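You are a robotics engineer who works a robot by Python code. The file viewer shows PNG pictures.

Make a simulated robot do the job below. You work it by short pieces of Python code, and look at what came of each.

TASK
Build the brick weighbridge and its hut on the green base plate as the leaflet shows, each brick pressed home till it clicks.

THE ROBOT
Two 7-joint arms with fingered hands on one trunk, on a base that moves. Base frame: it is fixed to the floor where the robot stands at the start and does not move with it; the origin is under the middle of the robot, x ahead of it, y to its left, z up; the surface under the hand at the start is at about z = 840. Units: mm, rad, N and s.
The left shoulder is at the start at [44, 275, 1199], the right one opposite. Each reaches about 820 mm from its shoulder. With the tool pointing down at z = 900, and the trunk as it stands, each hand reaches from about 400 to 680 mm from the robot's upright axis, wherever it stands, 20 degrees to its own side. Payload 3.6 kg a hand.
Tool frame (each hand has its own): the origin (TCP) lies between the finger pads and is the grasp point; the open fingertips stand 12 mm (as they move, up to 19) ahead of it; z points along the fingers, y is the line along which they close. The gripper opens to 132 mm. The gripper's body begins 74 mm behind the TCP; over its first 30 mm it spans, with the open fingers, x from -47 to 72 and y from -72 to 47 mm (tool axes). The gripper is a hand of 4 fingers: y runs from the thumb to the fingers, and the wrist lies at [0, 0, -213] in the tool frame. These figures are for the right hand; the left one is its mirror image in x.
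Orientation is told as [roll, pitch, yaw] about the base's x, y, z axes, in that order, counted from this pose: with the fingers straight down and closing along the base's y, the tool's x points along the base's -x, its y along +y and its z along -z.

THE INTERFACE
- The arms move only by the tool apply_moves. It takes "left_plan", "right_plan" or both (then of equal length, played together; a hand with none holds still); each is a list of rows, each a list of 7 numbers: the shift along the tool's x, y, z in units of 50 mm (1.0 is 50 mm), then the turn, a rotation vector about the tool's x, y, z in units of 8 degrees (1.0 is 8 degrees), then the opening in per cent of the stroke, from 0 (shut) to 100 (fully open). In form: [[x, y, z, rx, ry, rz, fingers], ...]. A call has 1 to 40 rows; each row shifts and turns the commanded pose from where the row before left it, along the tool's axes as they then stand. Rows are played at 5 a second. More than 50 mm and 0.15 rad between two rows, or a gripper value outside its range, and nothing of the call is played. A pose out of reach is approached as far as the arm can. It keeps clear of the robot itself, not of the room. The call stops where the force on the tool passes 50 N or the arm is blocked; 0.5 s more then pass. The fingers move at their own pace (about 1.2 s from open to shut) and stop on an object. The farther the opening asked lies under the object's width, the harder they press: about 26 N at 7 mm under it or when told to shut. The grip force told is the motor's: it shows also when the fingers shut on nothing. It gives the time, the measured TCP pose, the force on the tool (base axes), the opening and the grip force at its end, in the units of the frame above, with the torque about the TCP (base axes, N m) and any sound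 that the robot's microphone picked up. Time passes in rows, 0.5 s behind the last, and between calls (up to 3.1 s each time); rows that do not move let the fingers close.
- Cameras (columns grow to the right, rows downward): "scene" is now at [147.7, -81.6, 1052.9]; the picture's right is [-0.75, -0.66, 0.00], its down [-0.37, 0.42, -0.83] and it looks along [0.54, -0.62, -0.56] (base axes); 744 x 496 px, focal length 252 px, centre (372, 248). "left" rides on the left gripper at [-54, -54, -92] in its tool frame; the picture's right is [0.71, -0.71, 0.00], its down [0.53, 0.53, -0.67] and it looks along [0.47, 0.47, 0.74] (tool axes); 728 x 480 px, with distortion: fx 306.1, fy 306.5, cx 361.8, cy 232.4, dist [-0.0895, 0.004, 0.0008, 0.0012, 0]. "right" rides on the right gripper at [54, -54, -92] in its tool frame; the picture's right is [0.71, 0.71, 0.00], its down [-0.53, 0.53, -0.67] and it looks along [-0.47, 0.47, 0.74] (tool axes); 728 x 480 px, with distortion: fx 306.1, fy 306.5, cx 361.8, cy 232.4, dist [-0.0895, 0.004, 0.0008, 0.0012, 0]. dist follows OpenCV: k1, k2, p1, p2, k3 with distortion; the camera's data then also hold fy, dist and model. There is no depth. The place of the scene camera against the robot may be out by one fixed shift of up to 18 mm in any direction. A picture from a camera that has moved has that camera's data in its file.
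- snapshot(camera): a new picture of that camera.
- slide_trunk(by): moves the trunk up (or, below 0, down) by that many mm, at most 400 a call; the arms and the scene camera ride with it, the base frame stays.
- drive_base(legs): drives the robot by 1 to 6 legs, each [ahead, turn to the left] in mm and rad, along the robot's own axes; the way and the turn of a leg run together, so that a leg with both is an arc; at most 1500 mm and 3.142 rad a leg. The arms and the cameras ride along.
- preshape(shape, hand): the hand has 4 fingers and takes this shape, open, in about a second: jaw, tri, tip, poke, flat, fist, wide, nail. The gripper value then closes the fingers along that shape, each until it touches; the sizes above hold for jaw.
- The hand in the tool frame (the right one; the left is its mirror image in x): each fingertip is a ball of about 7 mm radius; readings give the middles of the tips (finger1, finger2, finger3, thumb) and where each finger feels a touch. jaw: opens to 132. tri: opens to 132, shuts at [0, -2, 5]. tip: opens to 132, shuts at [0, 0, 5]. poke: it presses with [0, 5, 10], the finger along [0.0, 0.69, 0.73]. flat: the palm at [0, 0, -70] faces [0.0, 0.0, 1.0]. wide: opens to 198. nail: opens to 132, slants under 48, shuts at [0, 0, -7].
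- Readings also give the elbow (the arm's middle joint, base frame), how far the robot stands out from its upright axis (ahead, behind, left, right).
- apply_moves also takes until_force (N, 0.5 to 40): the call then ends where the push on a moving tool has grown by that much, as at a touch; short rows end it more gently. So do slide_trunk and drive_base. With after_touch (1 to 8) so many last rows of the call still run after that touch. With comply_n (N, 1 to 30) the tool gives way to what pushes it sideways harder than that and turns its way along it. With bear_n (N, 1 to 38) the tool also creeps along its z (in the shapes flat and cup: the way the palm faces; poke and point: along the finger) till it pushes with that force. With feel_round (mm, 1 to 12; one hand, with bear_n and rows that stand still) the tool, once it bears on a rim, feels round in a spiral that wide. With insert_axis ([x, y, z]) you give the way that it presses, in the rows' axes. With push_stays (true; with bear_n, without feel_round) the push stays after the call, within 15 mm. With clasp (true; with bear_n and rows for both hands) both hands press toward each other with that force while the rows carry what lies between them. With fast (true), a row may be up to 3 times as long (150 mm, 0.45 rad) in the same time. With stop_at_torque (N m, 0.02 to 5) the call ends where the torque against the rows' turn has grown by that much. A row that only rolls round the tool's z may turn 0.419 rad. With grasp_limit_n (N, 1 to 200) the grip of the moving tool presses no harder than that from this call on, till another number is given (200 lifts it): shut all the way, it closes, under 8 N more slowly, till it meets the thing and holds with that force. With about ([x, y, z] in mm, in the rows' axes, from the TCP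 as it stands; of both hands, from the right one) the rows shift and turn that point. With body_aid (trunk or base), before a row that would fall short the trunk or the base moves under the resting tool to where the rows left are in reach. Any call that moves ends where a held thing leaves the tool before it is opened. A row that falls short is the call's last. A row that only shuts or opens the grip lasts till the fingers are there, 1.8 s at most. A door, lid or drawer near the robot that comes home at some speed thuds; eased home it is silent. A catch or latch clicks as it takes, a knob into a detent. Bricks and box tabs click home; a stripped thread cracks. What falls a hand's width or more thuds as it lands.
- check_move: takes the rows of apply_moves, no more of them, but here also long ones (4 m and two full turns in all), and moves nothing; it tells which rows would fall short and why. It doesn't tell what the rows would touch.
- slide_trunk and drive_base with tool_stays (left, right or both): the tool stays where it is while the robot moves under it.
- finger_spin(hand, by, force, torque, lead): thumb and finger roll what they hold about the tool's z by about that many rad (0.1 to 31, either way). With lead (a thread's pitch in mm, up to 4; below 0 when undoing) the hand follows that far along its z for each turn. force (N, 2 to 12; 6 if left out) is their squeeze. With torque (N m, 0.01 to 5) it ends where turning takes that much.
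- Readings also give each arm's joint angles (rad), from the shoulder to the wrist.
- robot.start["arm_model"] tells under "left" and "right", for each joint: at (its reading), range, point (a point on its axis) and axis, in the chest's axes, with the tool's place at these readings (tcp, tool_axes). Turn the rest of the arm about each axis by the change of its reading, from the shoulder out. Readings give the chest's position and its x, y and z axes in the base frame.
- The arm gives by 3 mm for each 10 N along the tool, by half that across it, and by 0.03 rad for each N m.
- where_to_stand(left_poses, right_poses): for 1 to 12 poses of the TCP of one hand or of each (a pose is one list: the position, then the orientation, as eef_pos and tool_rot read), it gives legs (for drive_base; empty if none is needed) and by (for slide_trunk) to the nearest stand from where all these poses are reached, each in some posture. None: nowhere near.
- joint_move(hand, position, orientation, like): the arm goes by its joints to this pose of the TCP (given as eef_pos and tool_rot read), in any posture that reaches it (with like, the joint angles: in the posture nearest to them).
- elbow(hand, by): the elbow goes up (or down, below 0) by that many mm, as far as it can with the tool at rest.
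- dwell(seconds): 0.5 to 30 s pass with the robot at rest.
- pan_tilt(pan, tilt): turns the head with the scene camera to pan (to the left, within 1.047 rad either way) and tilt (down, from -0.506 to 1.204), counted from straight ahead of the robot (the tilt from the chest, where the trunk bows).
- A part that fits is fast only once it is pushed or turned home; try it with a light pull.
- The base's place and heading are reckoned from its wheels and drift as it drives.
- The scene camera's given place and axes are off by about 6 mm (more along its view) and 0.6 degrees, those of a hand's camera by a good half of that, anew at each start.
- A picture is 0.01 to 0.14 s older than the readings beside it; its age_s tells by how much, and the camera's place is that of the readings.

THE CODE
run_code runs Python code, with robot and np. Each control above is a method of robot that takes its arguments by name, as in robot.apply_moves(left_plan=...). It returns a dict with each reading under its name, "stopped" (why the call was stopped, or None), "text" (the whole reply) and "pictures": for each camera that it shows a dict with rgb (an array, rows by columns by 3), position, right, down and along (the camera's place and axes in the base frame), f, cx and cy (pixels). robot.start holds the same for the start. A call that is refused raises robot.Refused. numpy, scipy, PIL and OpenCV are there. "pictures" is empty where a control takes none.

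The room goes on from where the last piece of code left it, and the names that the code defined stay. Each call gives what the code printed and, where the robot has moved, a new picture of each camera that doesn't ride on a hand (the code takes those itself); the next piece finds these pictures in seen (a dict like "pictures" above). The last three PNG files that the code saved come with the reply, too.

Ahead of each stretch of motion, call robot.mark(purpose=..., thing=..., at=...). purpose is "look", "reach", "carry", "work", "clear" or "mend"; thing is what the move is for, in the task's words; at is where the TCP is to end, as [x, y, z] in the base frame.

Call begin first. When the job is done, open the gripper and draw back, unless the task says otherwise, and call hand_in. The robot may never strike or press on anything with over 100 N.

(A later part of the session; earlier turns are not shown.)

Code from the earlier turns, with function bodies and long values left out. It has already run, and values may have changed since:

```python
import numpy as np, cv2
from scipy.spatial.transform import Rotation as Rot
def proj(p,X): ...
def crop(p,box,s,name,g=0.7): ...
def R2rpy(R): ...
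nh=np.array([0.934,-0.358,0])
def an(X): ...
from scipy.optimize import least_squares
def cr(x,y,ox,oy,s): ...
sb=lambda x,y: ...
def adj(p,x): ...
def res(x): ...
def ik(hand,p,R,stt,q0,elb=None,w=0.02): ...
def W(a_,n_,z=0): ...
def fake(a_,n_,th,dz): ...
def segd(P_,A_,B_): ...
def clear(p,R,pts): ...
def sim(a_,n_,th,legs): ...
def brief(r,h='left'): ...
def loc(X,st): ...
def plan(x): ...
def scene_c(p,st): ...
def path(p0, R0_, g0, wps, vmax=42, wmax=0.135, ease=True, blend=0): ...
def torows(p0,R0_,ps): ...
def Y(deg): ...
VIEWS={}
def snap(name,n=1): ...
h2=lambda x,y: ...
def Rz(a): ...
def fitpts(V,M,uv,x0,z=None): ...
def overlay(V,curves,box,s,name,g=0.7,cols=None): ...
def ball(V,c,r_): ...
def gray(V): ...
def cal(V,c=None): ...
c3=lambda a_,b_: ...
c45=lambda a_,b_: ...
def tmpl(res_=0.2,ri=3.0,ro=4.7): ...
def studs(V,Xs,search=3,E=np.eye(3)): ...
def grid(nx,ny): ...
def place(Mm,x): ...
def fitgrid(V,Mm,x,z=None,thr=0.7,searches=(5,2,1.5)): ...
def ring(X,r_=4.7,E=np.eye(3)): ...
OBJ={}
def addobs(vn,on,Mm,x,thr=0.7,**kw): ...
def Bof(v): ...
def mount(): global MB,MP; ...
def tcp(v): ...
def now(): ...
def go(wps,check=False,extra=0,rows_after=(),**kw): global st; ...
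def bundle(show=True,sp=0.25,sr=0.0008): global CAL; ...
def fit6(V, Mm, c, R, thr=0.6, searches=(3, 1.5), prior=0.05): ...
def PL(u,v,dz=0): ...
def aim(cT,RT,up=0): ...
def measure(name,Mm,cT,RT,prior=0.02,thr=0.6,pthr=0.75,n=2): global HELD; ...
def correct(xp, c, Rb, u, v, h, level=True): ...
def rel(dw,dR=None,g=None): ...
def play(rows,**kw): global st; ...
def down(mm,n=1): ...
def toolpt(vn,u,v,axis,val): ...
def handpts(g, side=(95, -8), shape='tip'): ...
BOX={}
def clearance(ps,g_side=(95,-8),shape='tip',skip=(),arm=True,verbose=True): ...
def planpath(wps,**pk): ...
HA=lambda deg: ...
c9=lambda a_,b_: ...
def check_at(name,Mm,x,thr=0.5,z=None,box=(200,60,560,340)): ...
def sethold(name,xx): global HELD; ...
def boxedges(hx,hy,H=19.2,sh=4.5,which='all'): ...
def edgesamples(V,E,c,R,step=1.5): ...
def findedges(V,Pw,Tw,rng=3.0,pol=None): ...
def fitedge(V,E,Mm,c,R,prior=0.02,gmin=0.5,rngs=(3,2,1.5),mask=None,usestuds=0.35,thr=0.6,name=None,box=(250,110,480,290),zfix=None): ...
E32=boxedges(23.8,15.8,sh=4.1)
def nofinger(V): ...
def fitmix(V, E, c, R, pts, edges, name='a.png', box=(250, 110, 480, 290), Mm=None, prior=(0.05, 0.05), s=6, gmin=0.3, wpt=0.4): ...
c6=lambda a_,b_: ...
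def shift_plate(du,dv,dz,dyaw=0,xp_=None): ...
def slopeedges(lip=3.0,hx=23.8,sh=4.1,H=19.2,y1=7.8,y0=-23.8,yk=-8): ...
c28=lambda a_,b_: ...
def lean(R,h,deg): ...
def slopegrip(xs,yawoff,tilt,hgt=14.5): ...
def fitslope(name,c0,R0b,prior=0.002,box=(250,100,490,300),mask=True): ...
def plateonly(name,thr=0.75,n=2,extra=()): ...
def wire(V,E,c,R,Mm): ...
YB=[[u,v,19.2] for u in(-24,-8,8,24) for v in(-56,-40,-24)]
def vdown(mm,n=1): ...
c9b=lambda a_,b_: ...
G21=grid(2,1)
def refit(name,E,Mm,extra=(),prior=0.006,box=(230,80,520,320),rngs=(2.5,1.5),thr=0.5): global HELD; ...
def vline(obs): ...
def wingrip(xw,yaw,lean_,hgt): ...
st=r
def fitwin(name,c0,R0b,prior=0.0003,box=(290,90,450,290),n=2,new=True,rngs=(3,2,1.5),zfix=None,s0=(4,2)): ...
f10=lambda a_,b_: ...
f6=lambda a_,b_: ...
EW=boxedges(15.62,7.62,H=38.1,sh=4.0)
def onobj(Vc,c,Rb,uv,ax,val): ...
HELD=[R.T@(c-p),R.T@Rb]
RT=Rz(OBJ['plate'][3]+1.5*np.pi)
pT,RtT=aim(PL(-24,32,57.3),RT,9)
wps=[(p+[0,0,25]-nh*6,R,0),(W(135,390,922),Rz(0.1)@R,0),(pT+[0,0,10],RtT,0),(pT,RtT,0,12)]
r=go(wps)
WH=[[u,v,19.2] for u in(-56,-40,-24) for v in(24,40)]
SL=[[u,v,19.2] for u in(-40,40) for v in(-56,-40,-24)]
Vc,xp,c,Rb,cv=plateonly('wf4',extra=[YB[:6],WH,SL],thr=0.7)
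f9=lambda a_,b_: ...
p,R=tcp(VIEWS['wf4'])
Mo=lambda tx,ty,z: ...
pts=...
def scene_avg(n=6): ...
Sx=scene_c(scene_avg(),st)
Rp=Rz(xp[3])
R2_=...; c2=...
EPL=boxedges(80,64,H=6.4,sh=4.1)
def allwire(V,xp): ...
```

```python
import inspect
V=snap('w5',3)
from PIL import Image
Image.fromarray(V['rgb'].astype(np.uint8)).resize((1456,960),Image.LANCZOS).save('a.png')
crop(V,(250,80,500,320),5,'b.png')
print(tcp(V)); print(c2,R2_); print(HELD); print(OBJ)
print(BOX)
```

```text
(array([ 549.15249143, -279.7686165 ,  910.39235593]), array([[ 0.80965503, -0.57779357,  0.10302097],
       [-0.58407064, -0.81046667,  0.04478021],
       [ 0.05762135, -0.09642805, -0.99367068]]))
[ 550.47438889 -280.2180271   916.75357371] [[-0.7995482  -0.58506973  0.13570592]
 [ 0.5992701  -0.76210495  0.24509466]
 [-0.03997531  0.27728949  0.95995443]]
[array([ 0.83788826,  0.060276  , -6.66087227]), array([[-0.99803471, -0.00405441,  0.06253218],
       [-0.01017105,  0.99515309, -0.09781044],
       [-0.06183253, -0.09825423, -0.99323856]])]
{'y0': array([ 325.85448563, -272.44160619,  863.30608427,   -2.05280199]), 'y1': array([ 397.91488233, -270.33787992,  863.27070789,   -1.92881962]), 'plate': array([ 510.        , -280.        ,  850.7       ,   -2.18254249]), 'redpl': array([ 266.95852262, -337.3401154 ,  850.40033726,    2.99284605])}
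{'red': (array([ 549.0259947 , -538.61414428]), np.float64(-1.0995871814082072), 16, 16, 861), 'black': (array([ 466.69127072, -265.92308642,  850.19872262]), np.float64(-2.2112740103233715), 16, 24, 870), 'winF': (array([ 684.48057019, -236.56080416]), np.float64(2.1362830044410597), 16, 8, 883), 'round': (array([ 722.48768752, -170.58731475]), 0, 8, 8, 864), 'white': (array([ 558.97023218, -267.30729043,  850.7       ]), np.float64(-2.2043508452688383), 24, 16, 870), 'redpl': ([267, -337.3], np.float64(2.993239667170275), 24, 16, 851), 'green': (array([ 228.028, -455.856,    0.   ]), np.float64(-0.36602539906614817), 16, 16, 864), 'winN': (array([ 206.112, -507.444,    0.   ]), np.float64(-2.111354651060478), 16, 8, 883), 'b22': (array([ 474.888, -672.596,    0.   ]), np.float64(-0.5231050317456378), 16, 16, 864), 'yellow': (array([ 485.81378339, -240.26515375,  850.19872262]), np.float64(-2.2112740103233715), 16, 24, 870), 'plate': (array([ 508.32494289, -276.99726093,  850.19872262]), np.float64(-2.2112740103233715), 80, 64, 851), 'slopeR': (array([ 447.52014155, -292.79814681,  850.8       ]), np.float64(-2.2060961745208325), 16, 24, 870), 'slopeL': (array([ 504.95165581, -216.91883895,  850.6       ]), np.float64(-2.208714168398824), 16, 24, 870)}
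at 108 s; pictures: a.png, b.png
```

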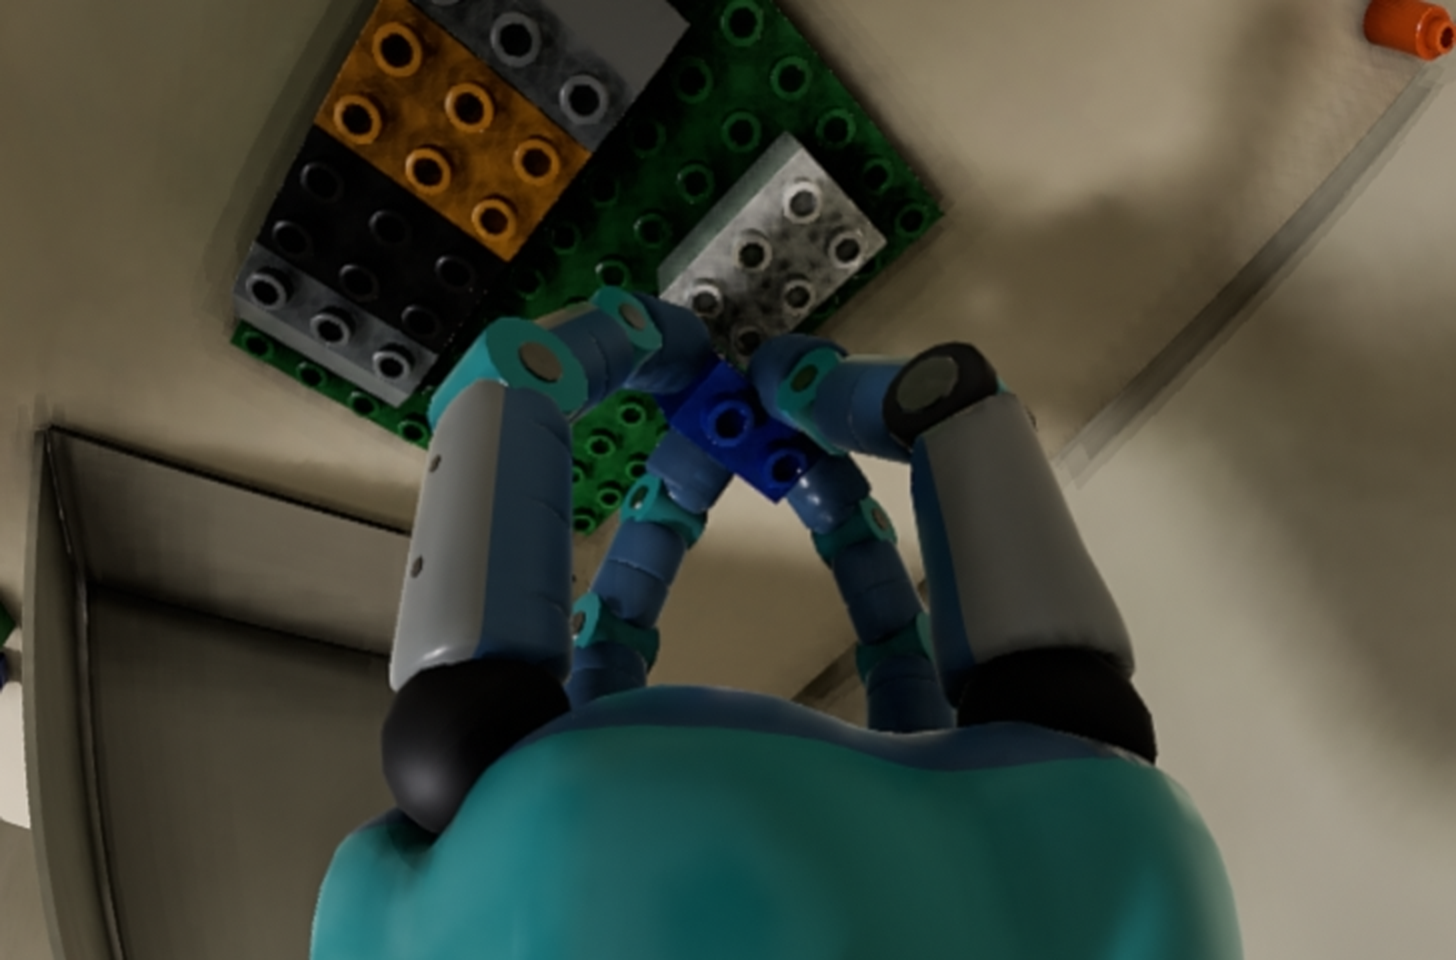

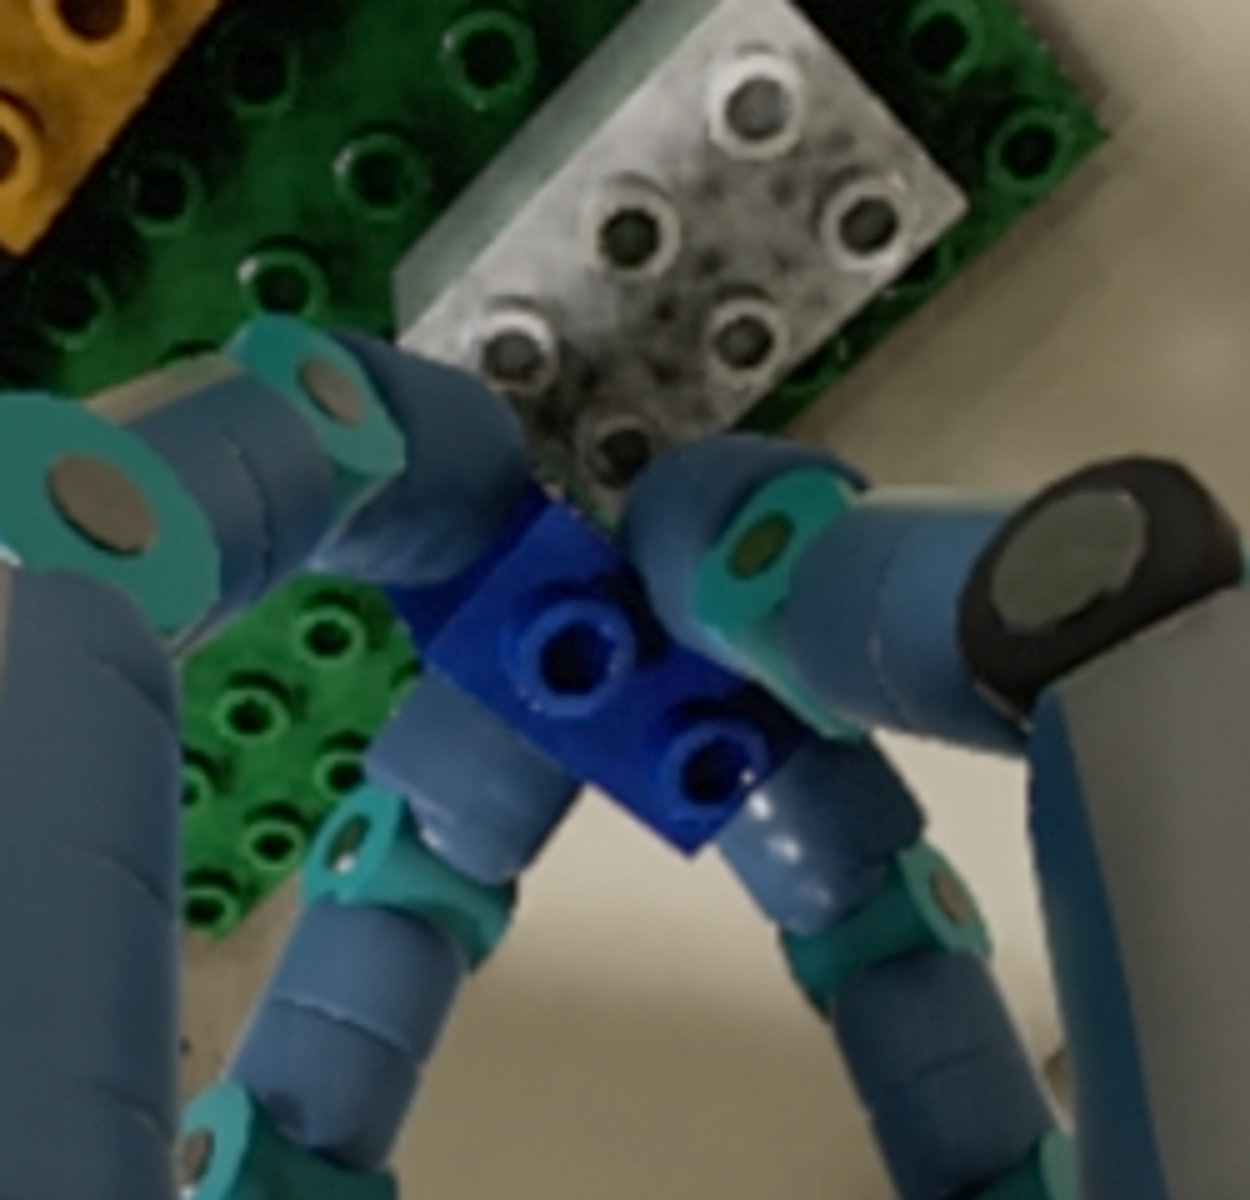

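```python
p_,R_=tcp(VIEWS['wf4'])
HELD=[R_.T@(c2-p_),R_.T@R2_]
print(HELD)
Sx=scene_c(scene_avg(8),st)
q=proj(Sx,np.array([PL(-40,32,19.2)]))[0];print(q, np.array(Sx['position']), an(np.array(Sx['position'])))
bx=(int(q[0])-45,int(q[1])-55,int(q[0])+55,int(q[1])+35)
crop(Sx,bx,12,'a.png')
Vc,xp,c,Rb,cv=plateonly('w5',extra=[YB[:6],WH,SL])
RT=Rz(xp[3])@Rz(-np.pi/2)
print(Rot.from_matrix(RT.T@Rb).as_euler('xyz',degrees=True))
cT=xp[:3]+Rz(xp[3])@np.array([-56,32,57.4])
pT,RT_=aim(cT,RT,10)
print(pT,Rot.from_matrix(RT_@Y(0).T).as_euler('xyz'))
ps=planpath([(pT,RT_,0)])
clearance(ps,shape='jaw',skip=('winF',))
go([(pT,RT_,0)],check=True)
```

```text
[array([ 1.69931039, -1.01295137, -6.20489711]), array([[-0.99967772, -0.01260373,  0.02203625],
       [-0.01985989,  0.9289717 , -0.36961759],
       [-0.01581249, -0.36993611, -0.92892262]])]
[283.45372378 229.73494862] [ 105.6684912  -336.76852484 1164.87655421] [ 407.  -77. 1165.]
plate [ 509.37 -278.73  851.79] -125.06 34 0.25 held in plate axes [-22.39  34.5   64.96] [ 16.11   2.29 -91.8 ]
[16.111728    2.29102722 -1.79628089]
[ 567.20009118 -249.27081604  913.01565402] [-0.37869405  0.02203803  2.54236277]
{'leaflet': (34.0, 3), 'white': (27.9, 0), '-ik': (-0.0, 3)} q [ 1.19  1.3  -1.91  1.74 -1.89  1.1   2.8 ] elbow [  52.  225. 1322.]
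4 rows: every row is in reach
left fingertips at the last pose, as now bent (base frame): [[552.0, -238.0, 906.0], [562.0, -257.0, 905.0], [583.0, -260.0, 908.0], [572.0, -241.0, 910.0]]
at 108 s; pictures: scene, a.png
```

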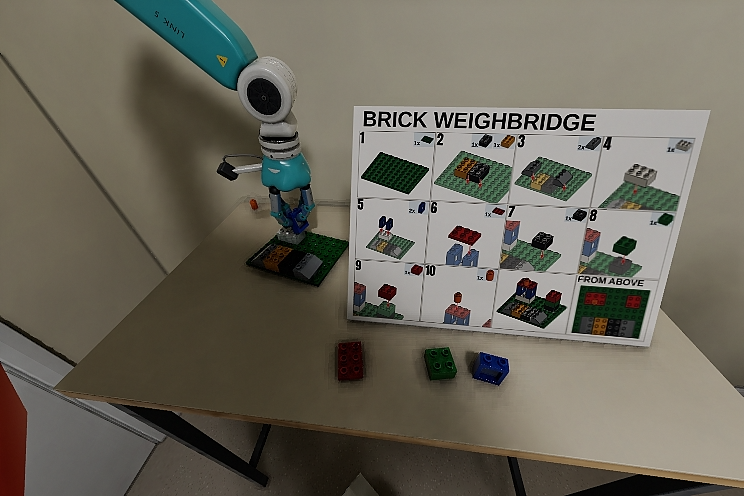

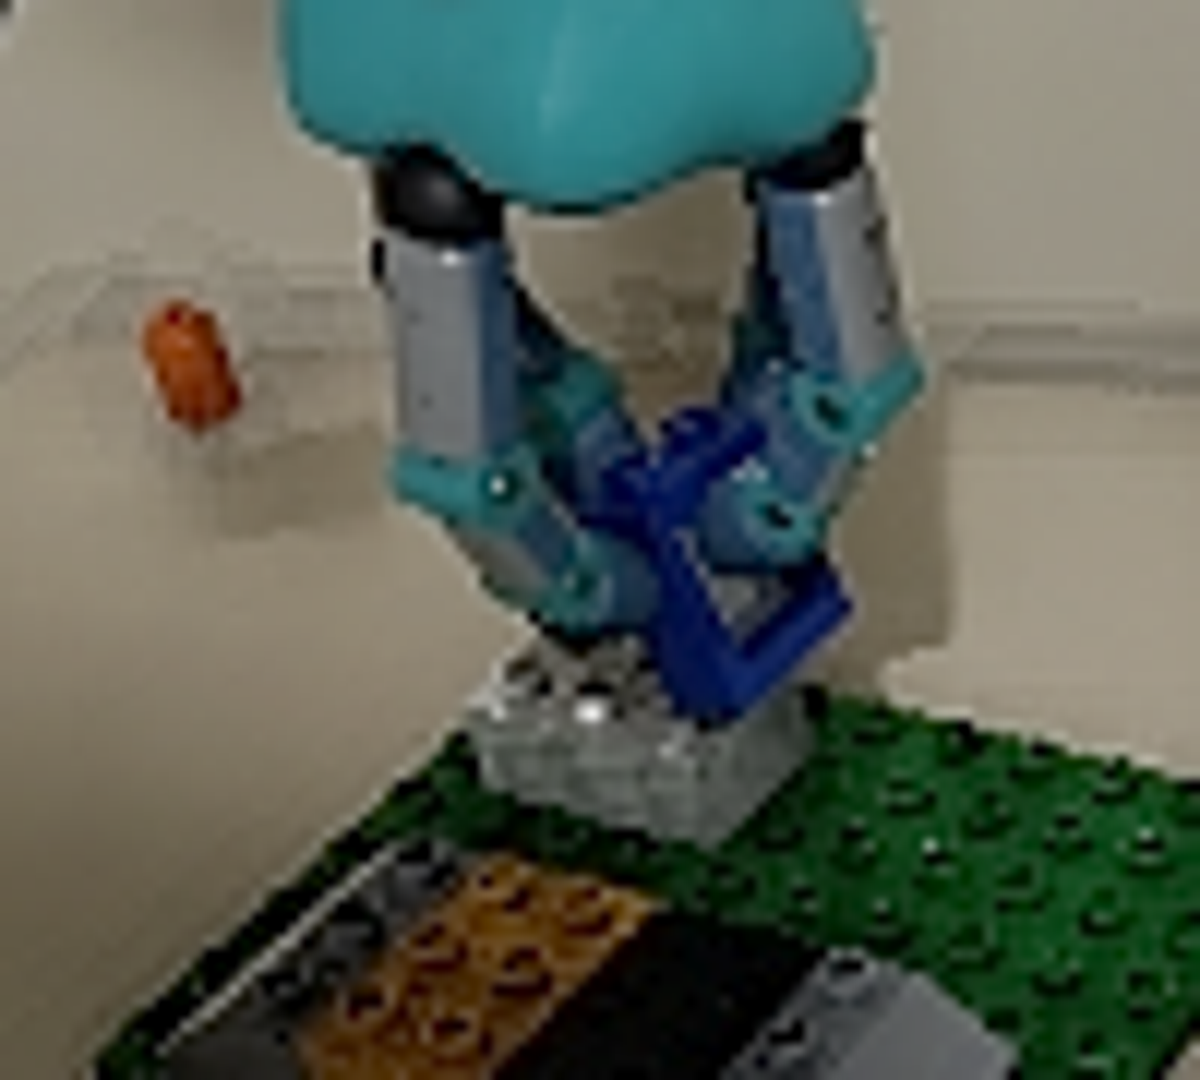

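```python
OBJ['plate']=np.array([509.6,-279.2,851.2,np.radians(-125.06)])
pT,RT_=aim(cT,RT,8.5)
robot.mark(purpose='carry',thing='first blue window',at=[float(x) for x in pT])
go([(pT,RT_,0,12)],extra=1)
Vc,xp,c,Rb,cv=plateonly('w6',extra=[YB[:6],WH,SL])
c3,R3=fitwin('w6',c,Rb,prior=0.02,new=False)
print((Rz(xp[3]).T@(c3-xp[:3])).round(2),Rot.from_matrix(Rz(xp[3]).T@R3).as_euler('xyz',degrees=True).round(2))
Sx=scene_c(scene_avg(8),st)
crop(Sx,bx,12,'b.png')
print(st['left_fingertips'],st['left_touch'])
```

```text
t 109.6 stop None pos [567.1, -250.8, 909.8] rot [-0.383, 0.024, 2.54] F [0.0, 0.0, 0.4] T [0.03, -0.02, 0.02] open 15.8 grip 16.0
  q [1.203, 1.285, -1.927, 1.737, -1.888, 1.093, 2.805] elbow [  56.  226. 1321.] tcp [161. 323. 910.]
  > left_touch: [[-16.0, -0.4, 5.4], [-0.1, 8.0, -1.2], [15.9, -0.5, 4.1], [-0.6, -6.0, 3.1]]
  > left joints allow a turn about the tool's z of: [5.76, -0.175]
  tcp [ 568.44 -250.36  910.65] err [ 1.24 -1.09 -0.87] [ 0.0019 -0.0039 -0.0019] rows 5
plate [ 510.36 -279.62  849.68] -125.12 29 0.17 held in plate axes [-55.98  32.23  67.14] [ -0.22   0.12 -90.04]
  edges {0: (19, 0.18), 2: (16, -0.05), 3: (6, -0.13), 6: (17, -0.06), 7: (5, -0.62), 8: (13, 0.4), 9: (9, -0.26), 11: (5, -0.0)}
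window [ 568.88 -252.59  916.85] [  0.46   0.13 144.53] in tool [ 1.78 -0.83 -6.31] 2 pinch [  1.61  -3.4  -10.53]
[-55.78  32.31  67.17] [  0.46   0.13 -90.35]
[[-19.5, -0.5, 5.2], [0.0, 9.1, 2.9], [19.1, -0.5, 4.1], [-0.2, -9.4, 4.4]] [[-16.0, -0.4, 5.4], [-0.1, 8.0, -1.2], [15.9, -0.5, 4.1], [-0.6, -6.0, 3.1]]
at 110 s; pictures: scene, a.png, b.png
```

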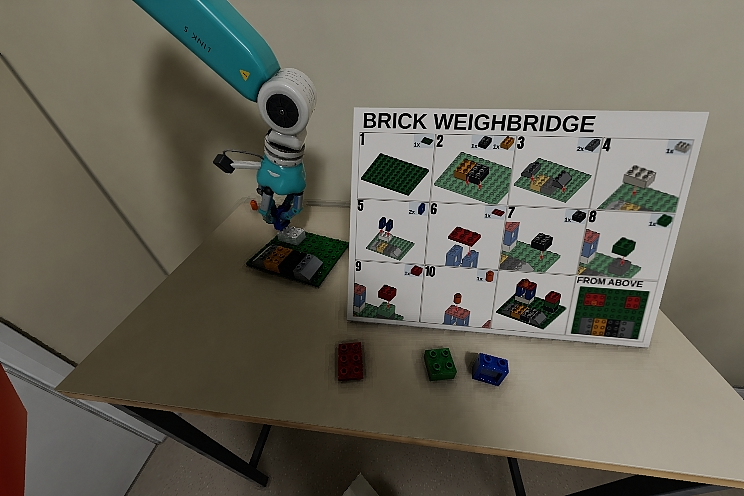

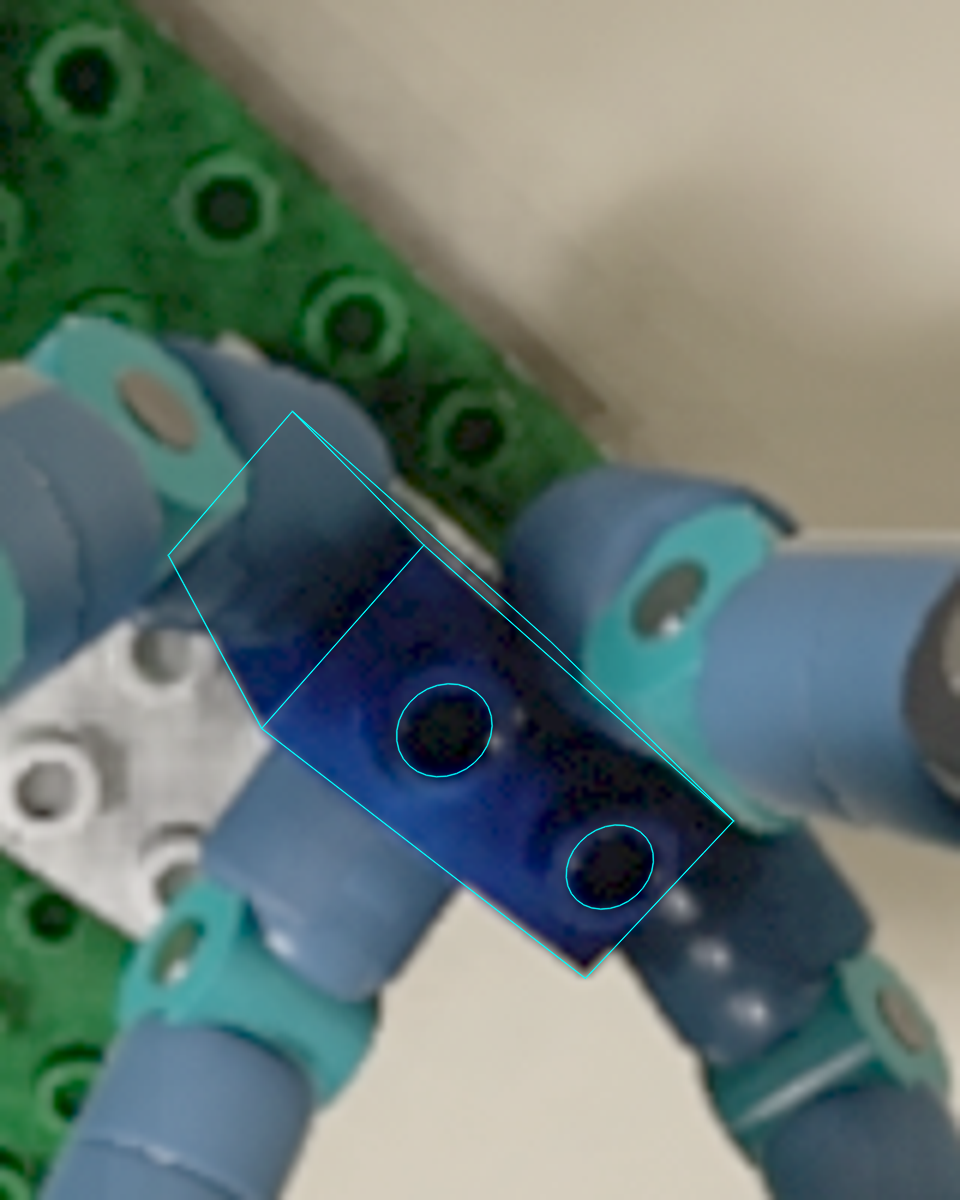

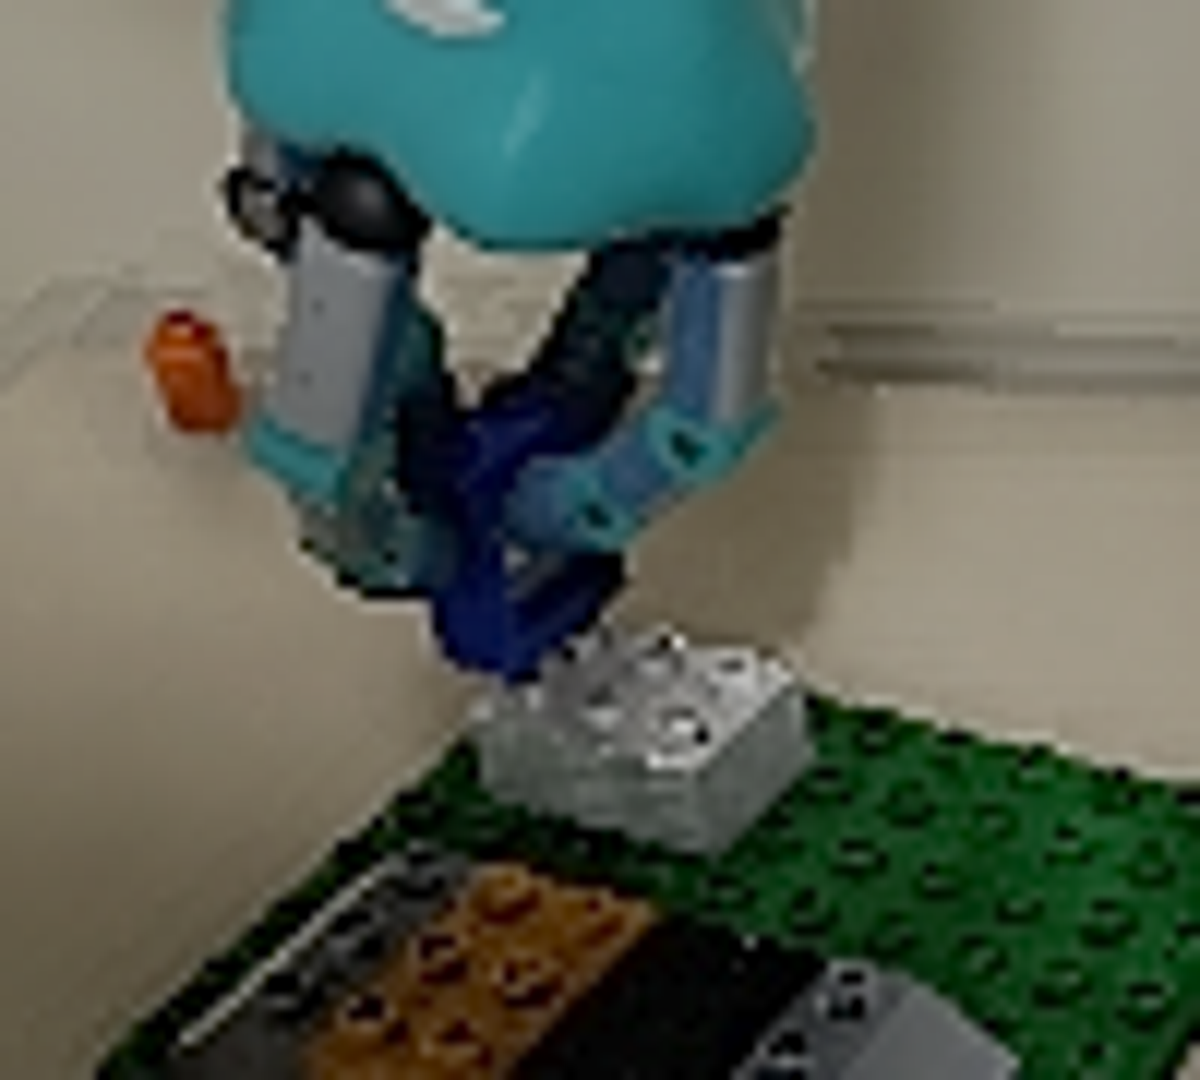

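```python
Sx=scene_c(scene_avg(16),st)
def shifted(S,dx,dy):
    q=dict(S);q['cx']=S['cx']+dx;q['cy']=S['cy']+dy;return q
def boxw(c,R,hx,hy,z0,z1):
    P=np.array([[sx*hx,sy*hy,z] for z in (z0,z1) for sx,sy in ((-1,-1),(1,-1),(1,1),(-1,1))])@R.T+c
    return [np.linspace(P[i],P[j],3) for i,j in ((0,1),(1,2),(2,3),(3,0),(4,5),(5,6),(6,7),(7,4),(0,4),(1,5),(2,6),(3,7))]
bx2=(262,195,322,255)
crop(Sx,bx2,20,'b.png',0.6)
S2=shifted(Sx,7.7,0)
overlay(S2,allwire(S2,xp)+wire(S2,EW,c3,R3,np.zeros((0,3))),bx2,20,'a.png',0.6)
```

```text
at 110 s; pictures: b.png, a.png
```

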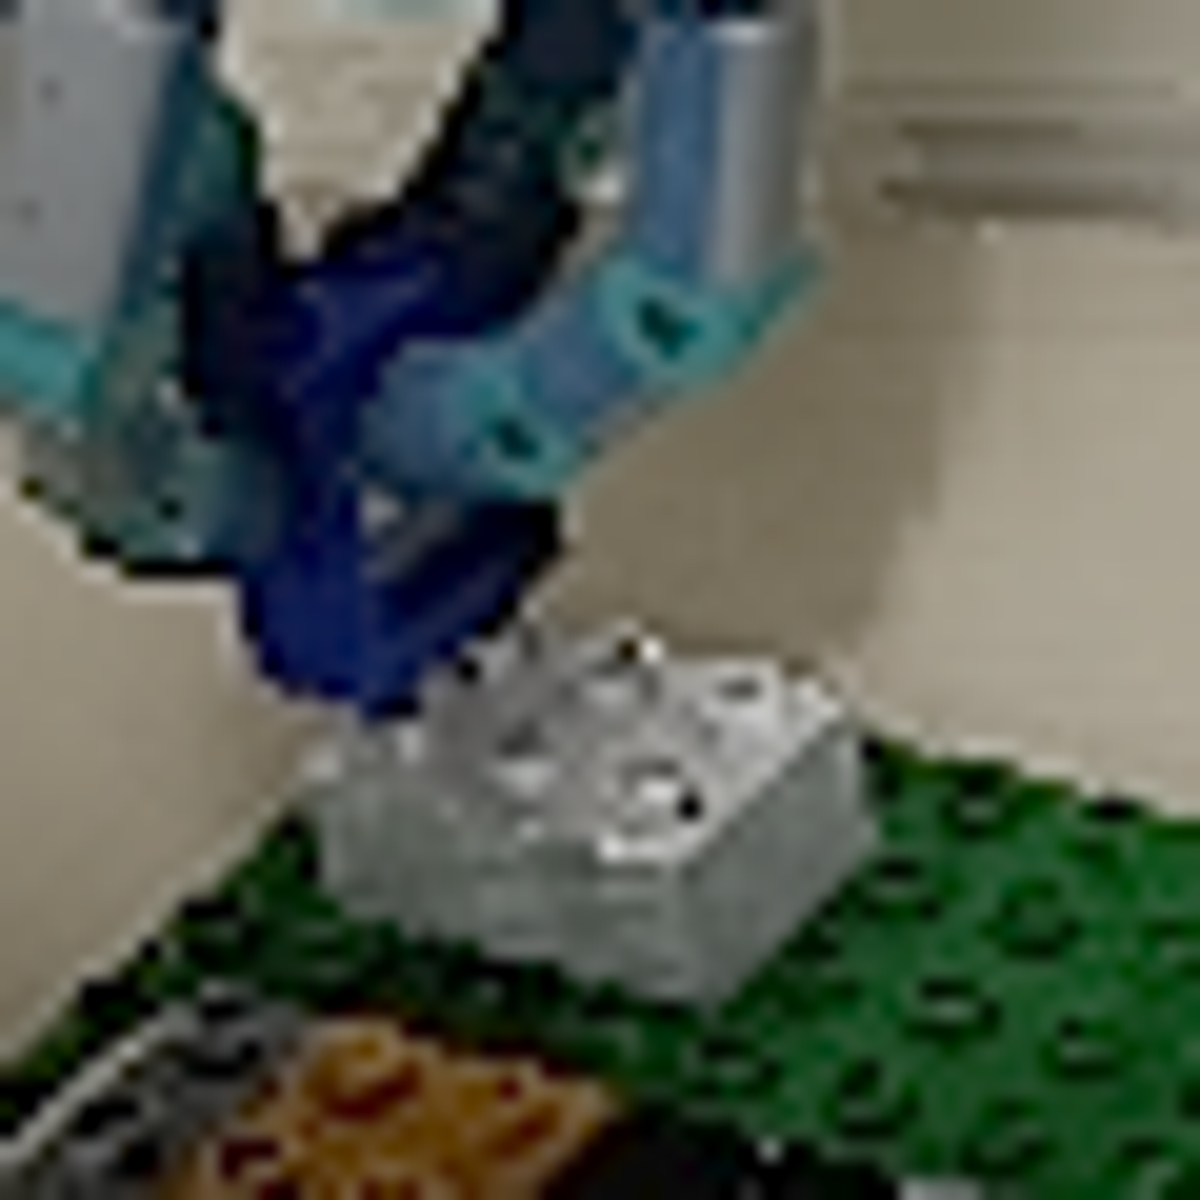

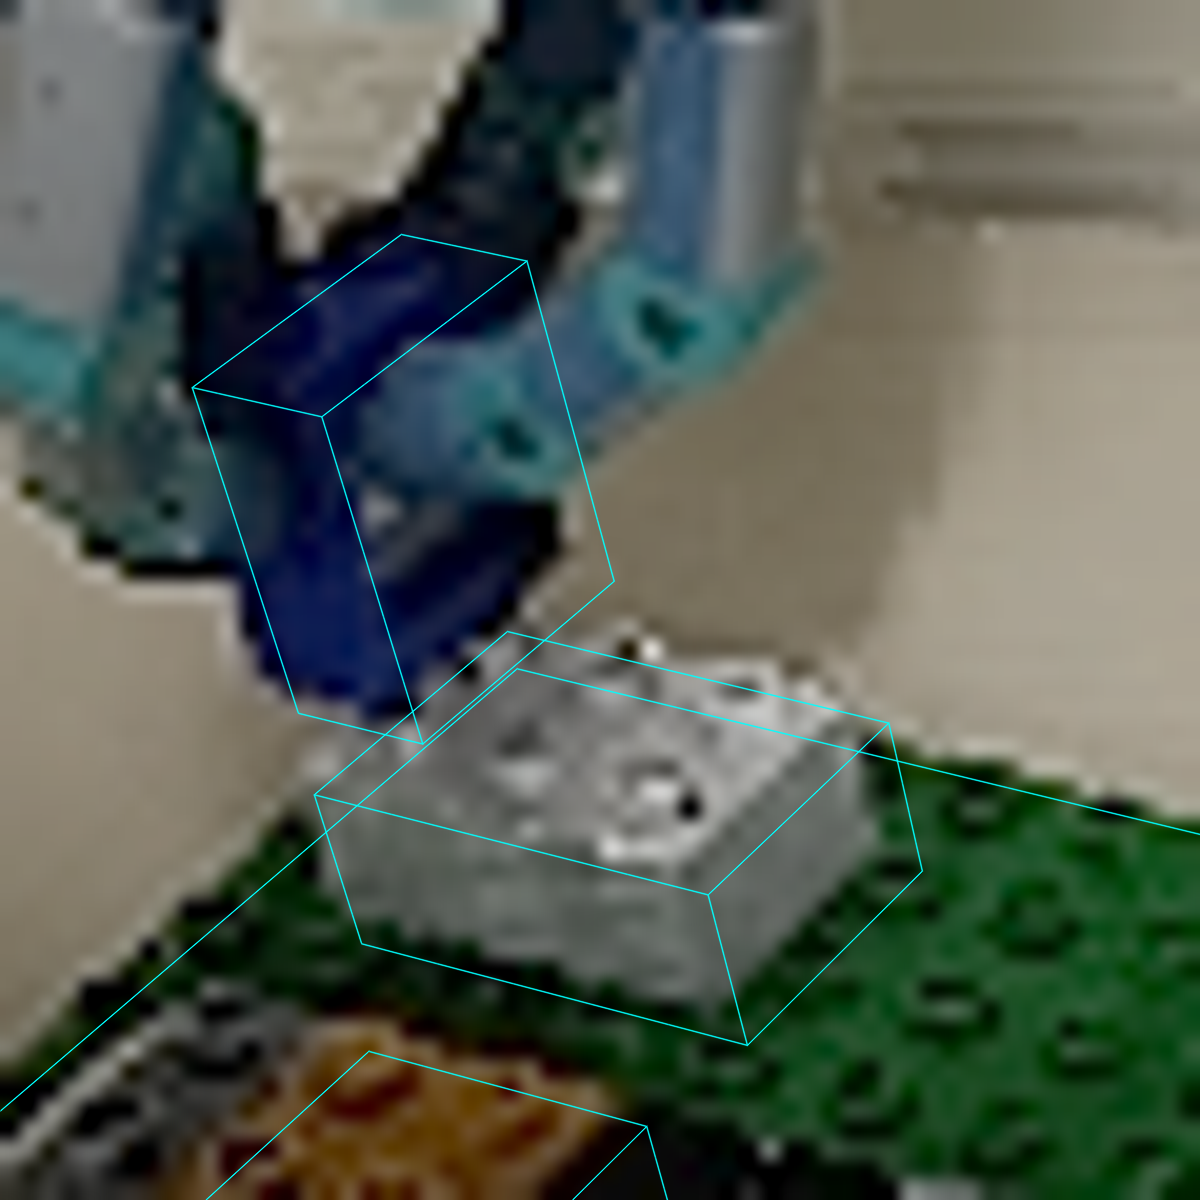

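```python
def scene_align(S,xp,items,dx0=6,dy0=-1.6,rngs=(1.5,1.0,0.8)):
    d=np.array([dx0,dy0],float);Rp=Rz(xp[3])
    for rg in rngs:
        S2=shifted(S,*d);A=[];b=[]
        for E_,c_,R_,ids in items:
            Pp,Tt,Id=edgesamples(S2,E_,c_,R_);X=Pp@R_.T+c_
            q,n_,g_=findedges(S2,X,Tt@R_.T,rg);ok=(g_>0.3)&(np.isin(Id,ids) if ids is not None else True)
            r_=((q-proj(S2,X))*n_).sum(1)
            A.append(n_[ok]);b.append(r_[ok])
            if rg==rngs[-1]:print({int(k):(int((ok&(Id==k)).sum()),round(float(np.median(r_[ok&(Id==k)])),2),n_[Id==k][0].round(1).tolist()) for k in np.unique(Id[ok])})
        A=np.vstack(A);b=np.concatenate(b)
        s_=least_squares(lambda y:(A@y-b)/0.3,np.zeros(2),loss='soft_l1');d+=s_.x
    return d
Rp=Rz(xp[3])
dW=scene_align(Sx,xp,[(E32,xp[:3]+Rp@[-40,32,19.2],Rp,None)]);print(dW)
dWin=scene_align(Sx,xp,[(EW,c3,R3,None)]);print(dWin)
S2=shifted(Sx,*dW)
overlay(S2,allwire(S2,xp)+wire(S2,EW,c3,R3,np.zeros((0,3))),bx2,20,'a.png',0.6)
for k,e_ in enumerate(EW):print(k,e_[0],e_[1])
for d_ in ([1,0,0],[0,1,0],[0,0,1]):print(d_,proj(S2,[c3+Rp@d_])-proj(S2,[c3]))
```

```text
{0: (20, -0.09, [0.2, -1.0]), 2: (5, 0.55, [-1.0, 0.2]), 3: (6, -0.41, [-0.6, -0.8]), 6: (13, 0.39, [-0.2, 1.0]), 7: (30, -0.14, [-0.3, 1.0]), 8: (6, -0.36, [-1.0, 0.3]), 9: (20, 0.23, [0.7, 0.7]), 10: (20, -0.18, [0.7, 0.7]), 11: (8, 0.0, [-1.0, 0.3])}
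[ 6.1372357  -1.58282198]
{0: (11, 0.25, [0.6, 0.8]), 1: (17, -0.03, [0.6, 0.8]), 2: (9, -0.09, [-1.0, 0.3]), 3: (2, 0.23, [0.2, -1.0]), 5: (14, 0.45, [-1.0, 0.3]), 6: (11, 0.08, [-0.6, -0.8]), 9: (2, 0.39, [-0.2, 1.0]), 10: (9, -0.05, [-0.2, 1.0]), 11: (10, 0.01, [-1.0, 0.3])}
[ 5.89442194 -1.24044673]
0 [15.62, 7.62, -4.0] [-15.62, 7.62, -4.0]
1 [15.62, 7.62, -42.1] [-15.62, 7.62, -42.1]
2 [15.62, 7.62, -4.0] [15.62, 7.62, -42.1]
3 [-15.62, 7.62, -4.0] [-15.62, -7.62, -4.0]
4 [-15.62, 7.62, -42.1] [-15.62, -7.62, -42.1]
5 [-15.62, 7.62, -4.0] [-15.62, 7.62, -42.1]
6 [-15.62, -7.62, -4.0] [15.62, -7.62, -4.0]
7 [-15.62, -7.62, -42.1] [15.62, -7.62, -42.1]
8 [-15.62, -7.62, -4.0] [-15.62, -7.62, -42.1]
9 [15.62, -7.62, -4.0] [15.62, 7.62, -4.0]
10 [15.62, -7.62, -42.1] [15.62, 7.62, -42.1]
11 [15.62, -7.62, -4.0] [15.62, -7.62, -42.1]
[1, 0, 0] [[0.42363057 0.09305954]]
[0, 1, 0] [[ 0.33115936 -0.24478634]]
[0, 0, 1] [[-0.13008839 -0.44954645]]
at 110 s; pictures: a.png
```

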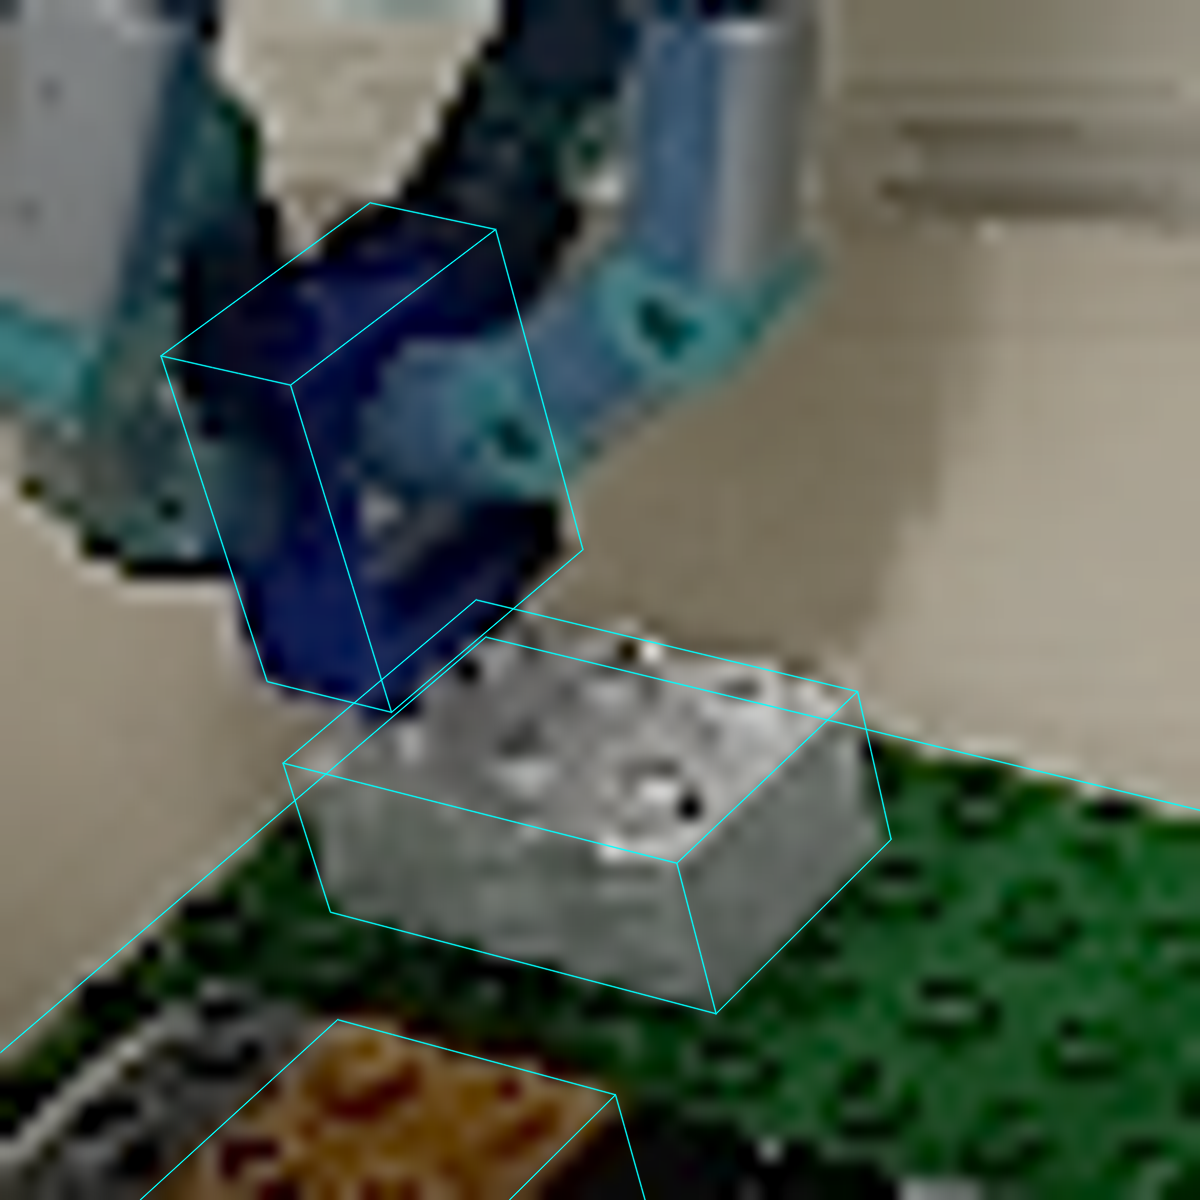

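```python
OBJ['plate']=xp.copy()
p_,R_=tcp(VIEWS['w6']);HELD=[R_.T@(c3-p_),R_.T@R3]
robot.mark(purpose='work',thing='first blue window',at=[567.5,-250.5,900.0])
play([shift_plate(-0.15,-0.2,-4.4),[0,0,0,0,0,0,0]])
Vc,xp,c,Rb,cv=plateonly('w7',extra=[YB[:6],WH,SL])
c3,R3=fitwin('w7',c,Rb,prior=0.02,new=False)
print((Rz(xp[3]).T@(c3-xp[:3])).round(2),Rot.from_matrix(Rz(xp[3]).T@R3).as_euler('xyz',degrees=True).round(2))
Sx=scene_c(scene_avg(16),st);Rp=Rz(xp[3])
dW=scene_align(Sx,xp,[(E32,xp[:3]+Rp@[-40,32,19.2],Rp,None)]);print(dW)
dWin=scene_align(Sx,xp,[(EW,c3,R3,None)]);print(dWin)
S2=shifted(Sx,*dW)
overlay(S2,allwire(S2,xp)+wire(S2,EW,c3,R3,np.zeros((0,3))),bx2,20,'b.png',0.6)
```

```text
t 110.5 stop None pos [564.6, -249.7, 906.3] rot [-0.383, 0.021, 2.538] F [-0.2, -0.2, 0.3] T [0.02, 0.01, 0.02] open 15.9 grip 15.9
  q [1.192, 1.276, -1.927, 1.731, -1.894, 1.086, 2.81] elbow [  59.  226. 1322.] tcp [161. 321. 906.]
  > left_touch: [[-16.0, -0.5, 4.9], [0.1, 9.7, -0.7], [16.1, 0.1, 4.3], [-0.3, -6.2, 3.1]]
  > left joints allow a turn about the tool's z of: [5.76, -0.175]
plate [ 509.65 -278.54  850.38] -125.19 30 0.22 held in plate axes [-55.76  30.77  62.41] [  0.55   0.15 -90.4 ]
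  edges {0: (19, 0.15), 2: (18, -0.04), 3: (5, -0.11), 6: (16, -0.0), 7: (4, -0.91), 8: (10, 0.36), 9: (9, -0.15), 11: (5, 0.0)}
window [ 566.78 -250.72  912.84] [  0.23  -0.29 144.32] in tool [ 1.67 -0.76 -6.39] 2 pinch [  1.42  -3.43 -10.61]
[-55.66  30.66  62.46] [  0.23  -0.29 -90.49]
{0: (24, -0.17, [0.2, -1.0]), 2: (3, 0.42, [-1.0, 0.2]), 3: (3, 0.15, [-0.6, -0.8]), 6: (15, 0.3, [-0.2, 1.0]), 7: (30, -0.12, [-0.3, 1.0]), 8: (8, -0.38, [-1.0, 0.3]), 9: (19, 0.26, [0.7, 0.7]), 10: (19, -0.16, [0.7, 0.7]), 11: (11, -0.05, [-1.0, 0.3])}
[ 6.72546867 -1.60557032]
{0: (7, 0.34, [0.6, 0.8]), 1: (18, -0.16, [0.6, 0.8]), 2: (9, -0.42, [-1.0, 0.3]), 3: (4, 0.13, [0.2, -1.0]), 5: (16, 0.38, [-1.0, 0.3]), 6: (12, 0.07, [-0.6, -0.8]), 9: (5, 0.1, [-0.2, 1.0]), 10: (9, -0.18, [-0.2, 1.0]), 11: (13, -0.34, [-1.0, 0.3])}
[ 6.38550417 -1.19153143]
at 110 s; pictures: scene, a.png, b.png
```

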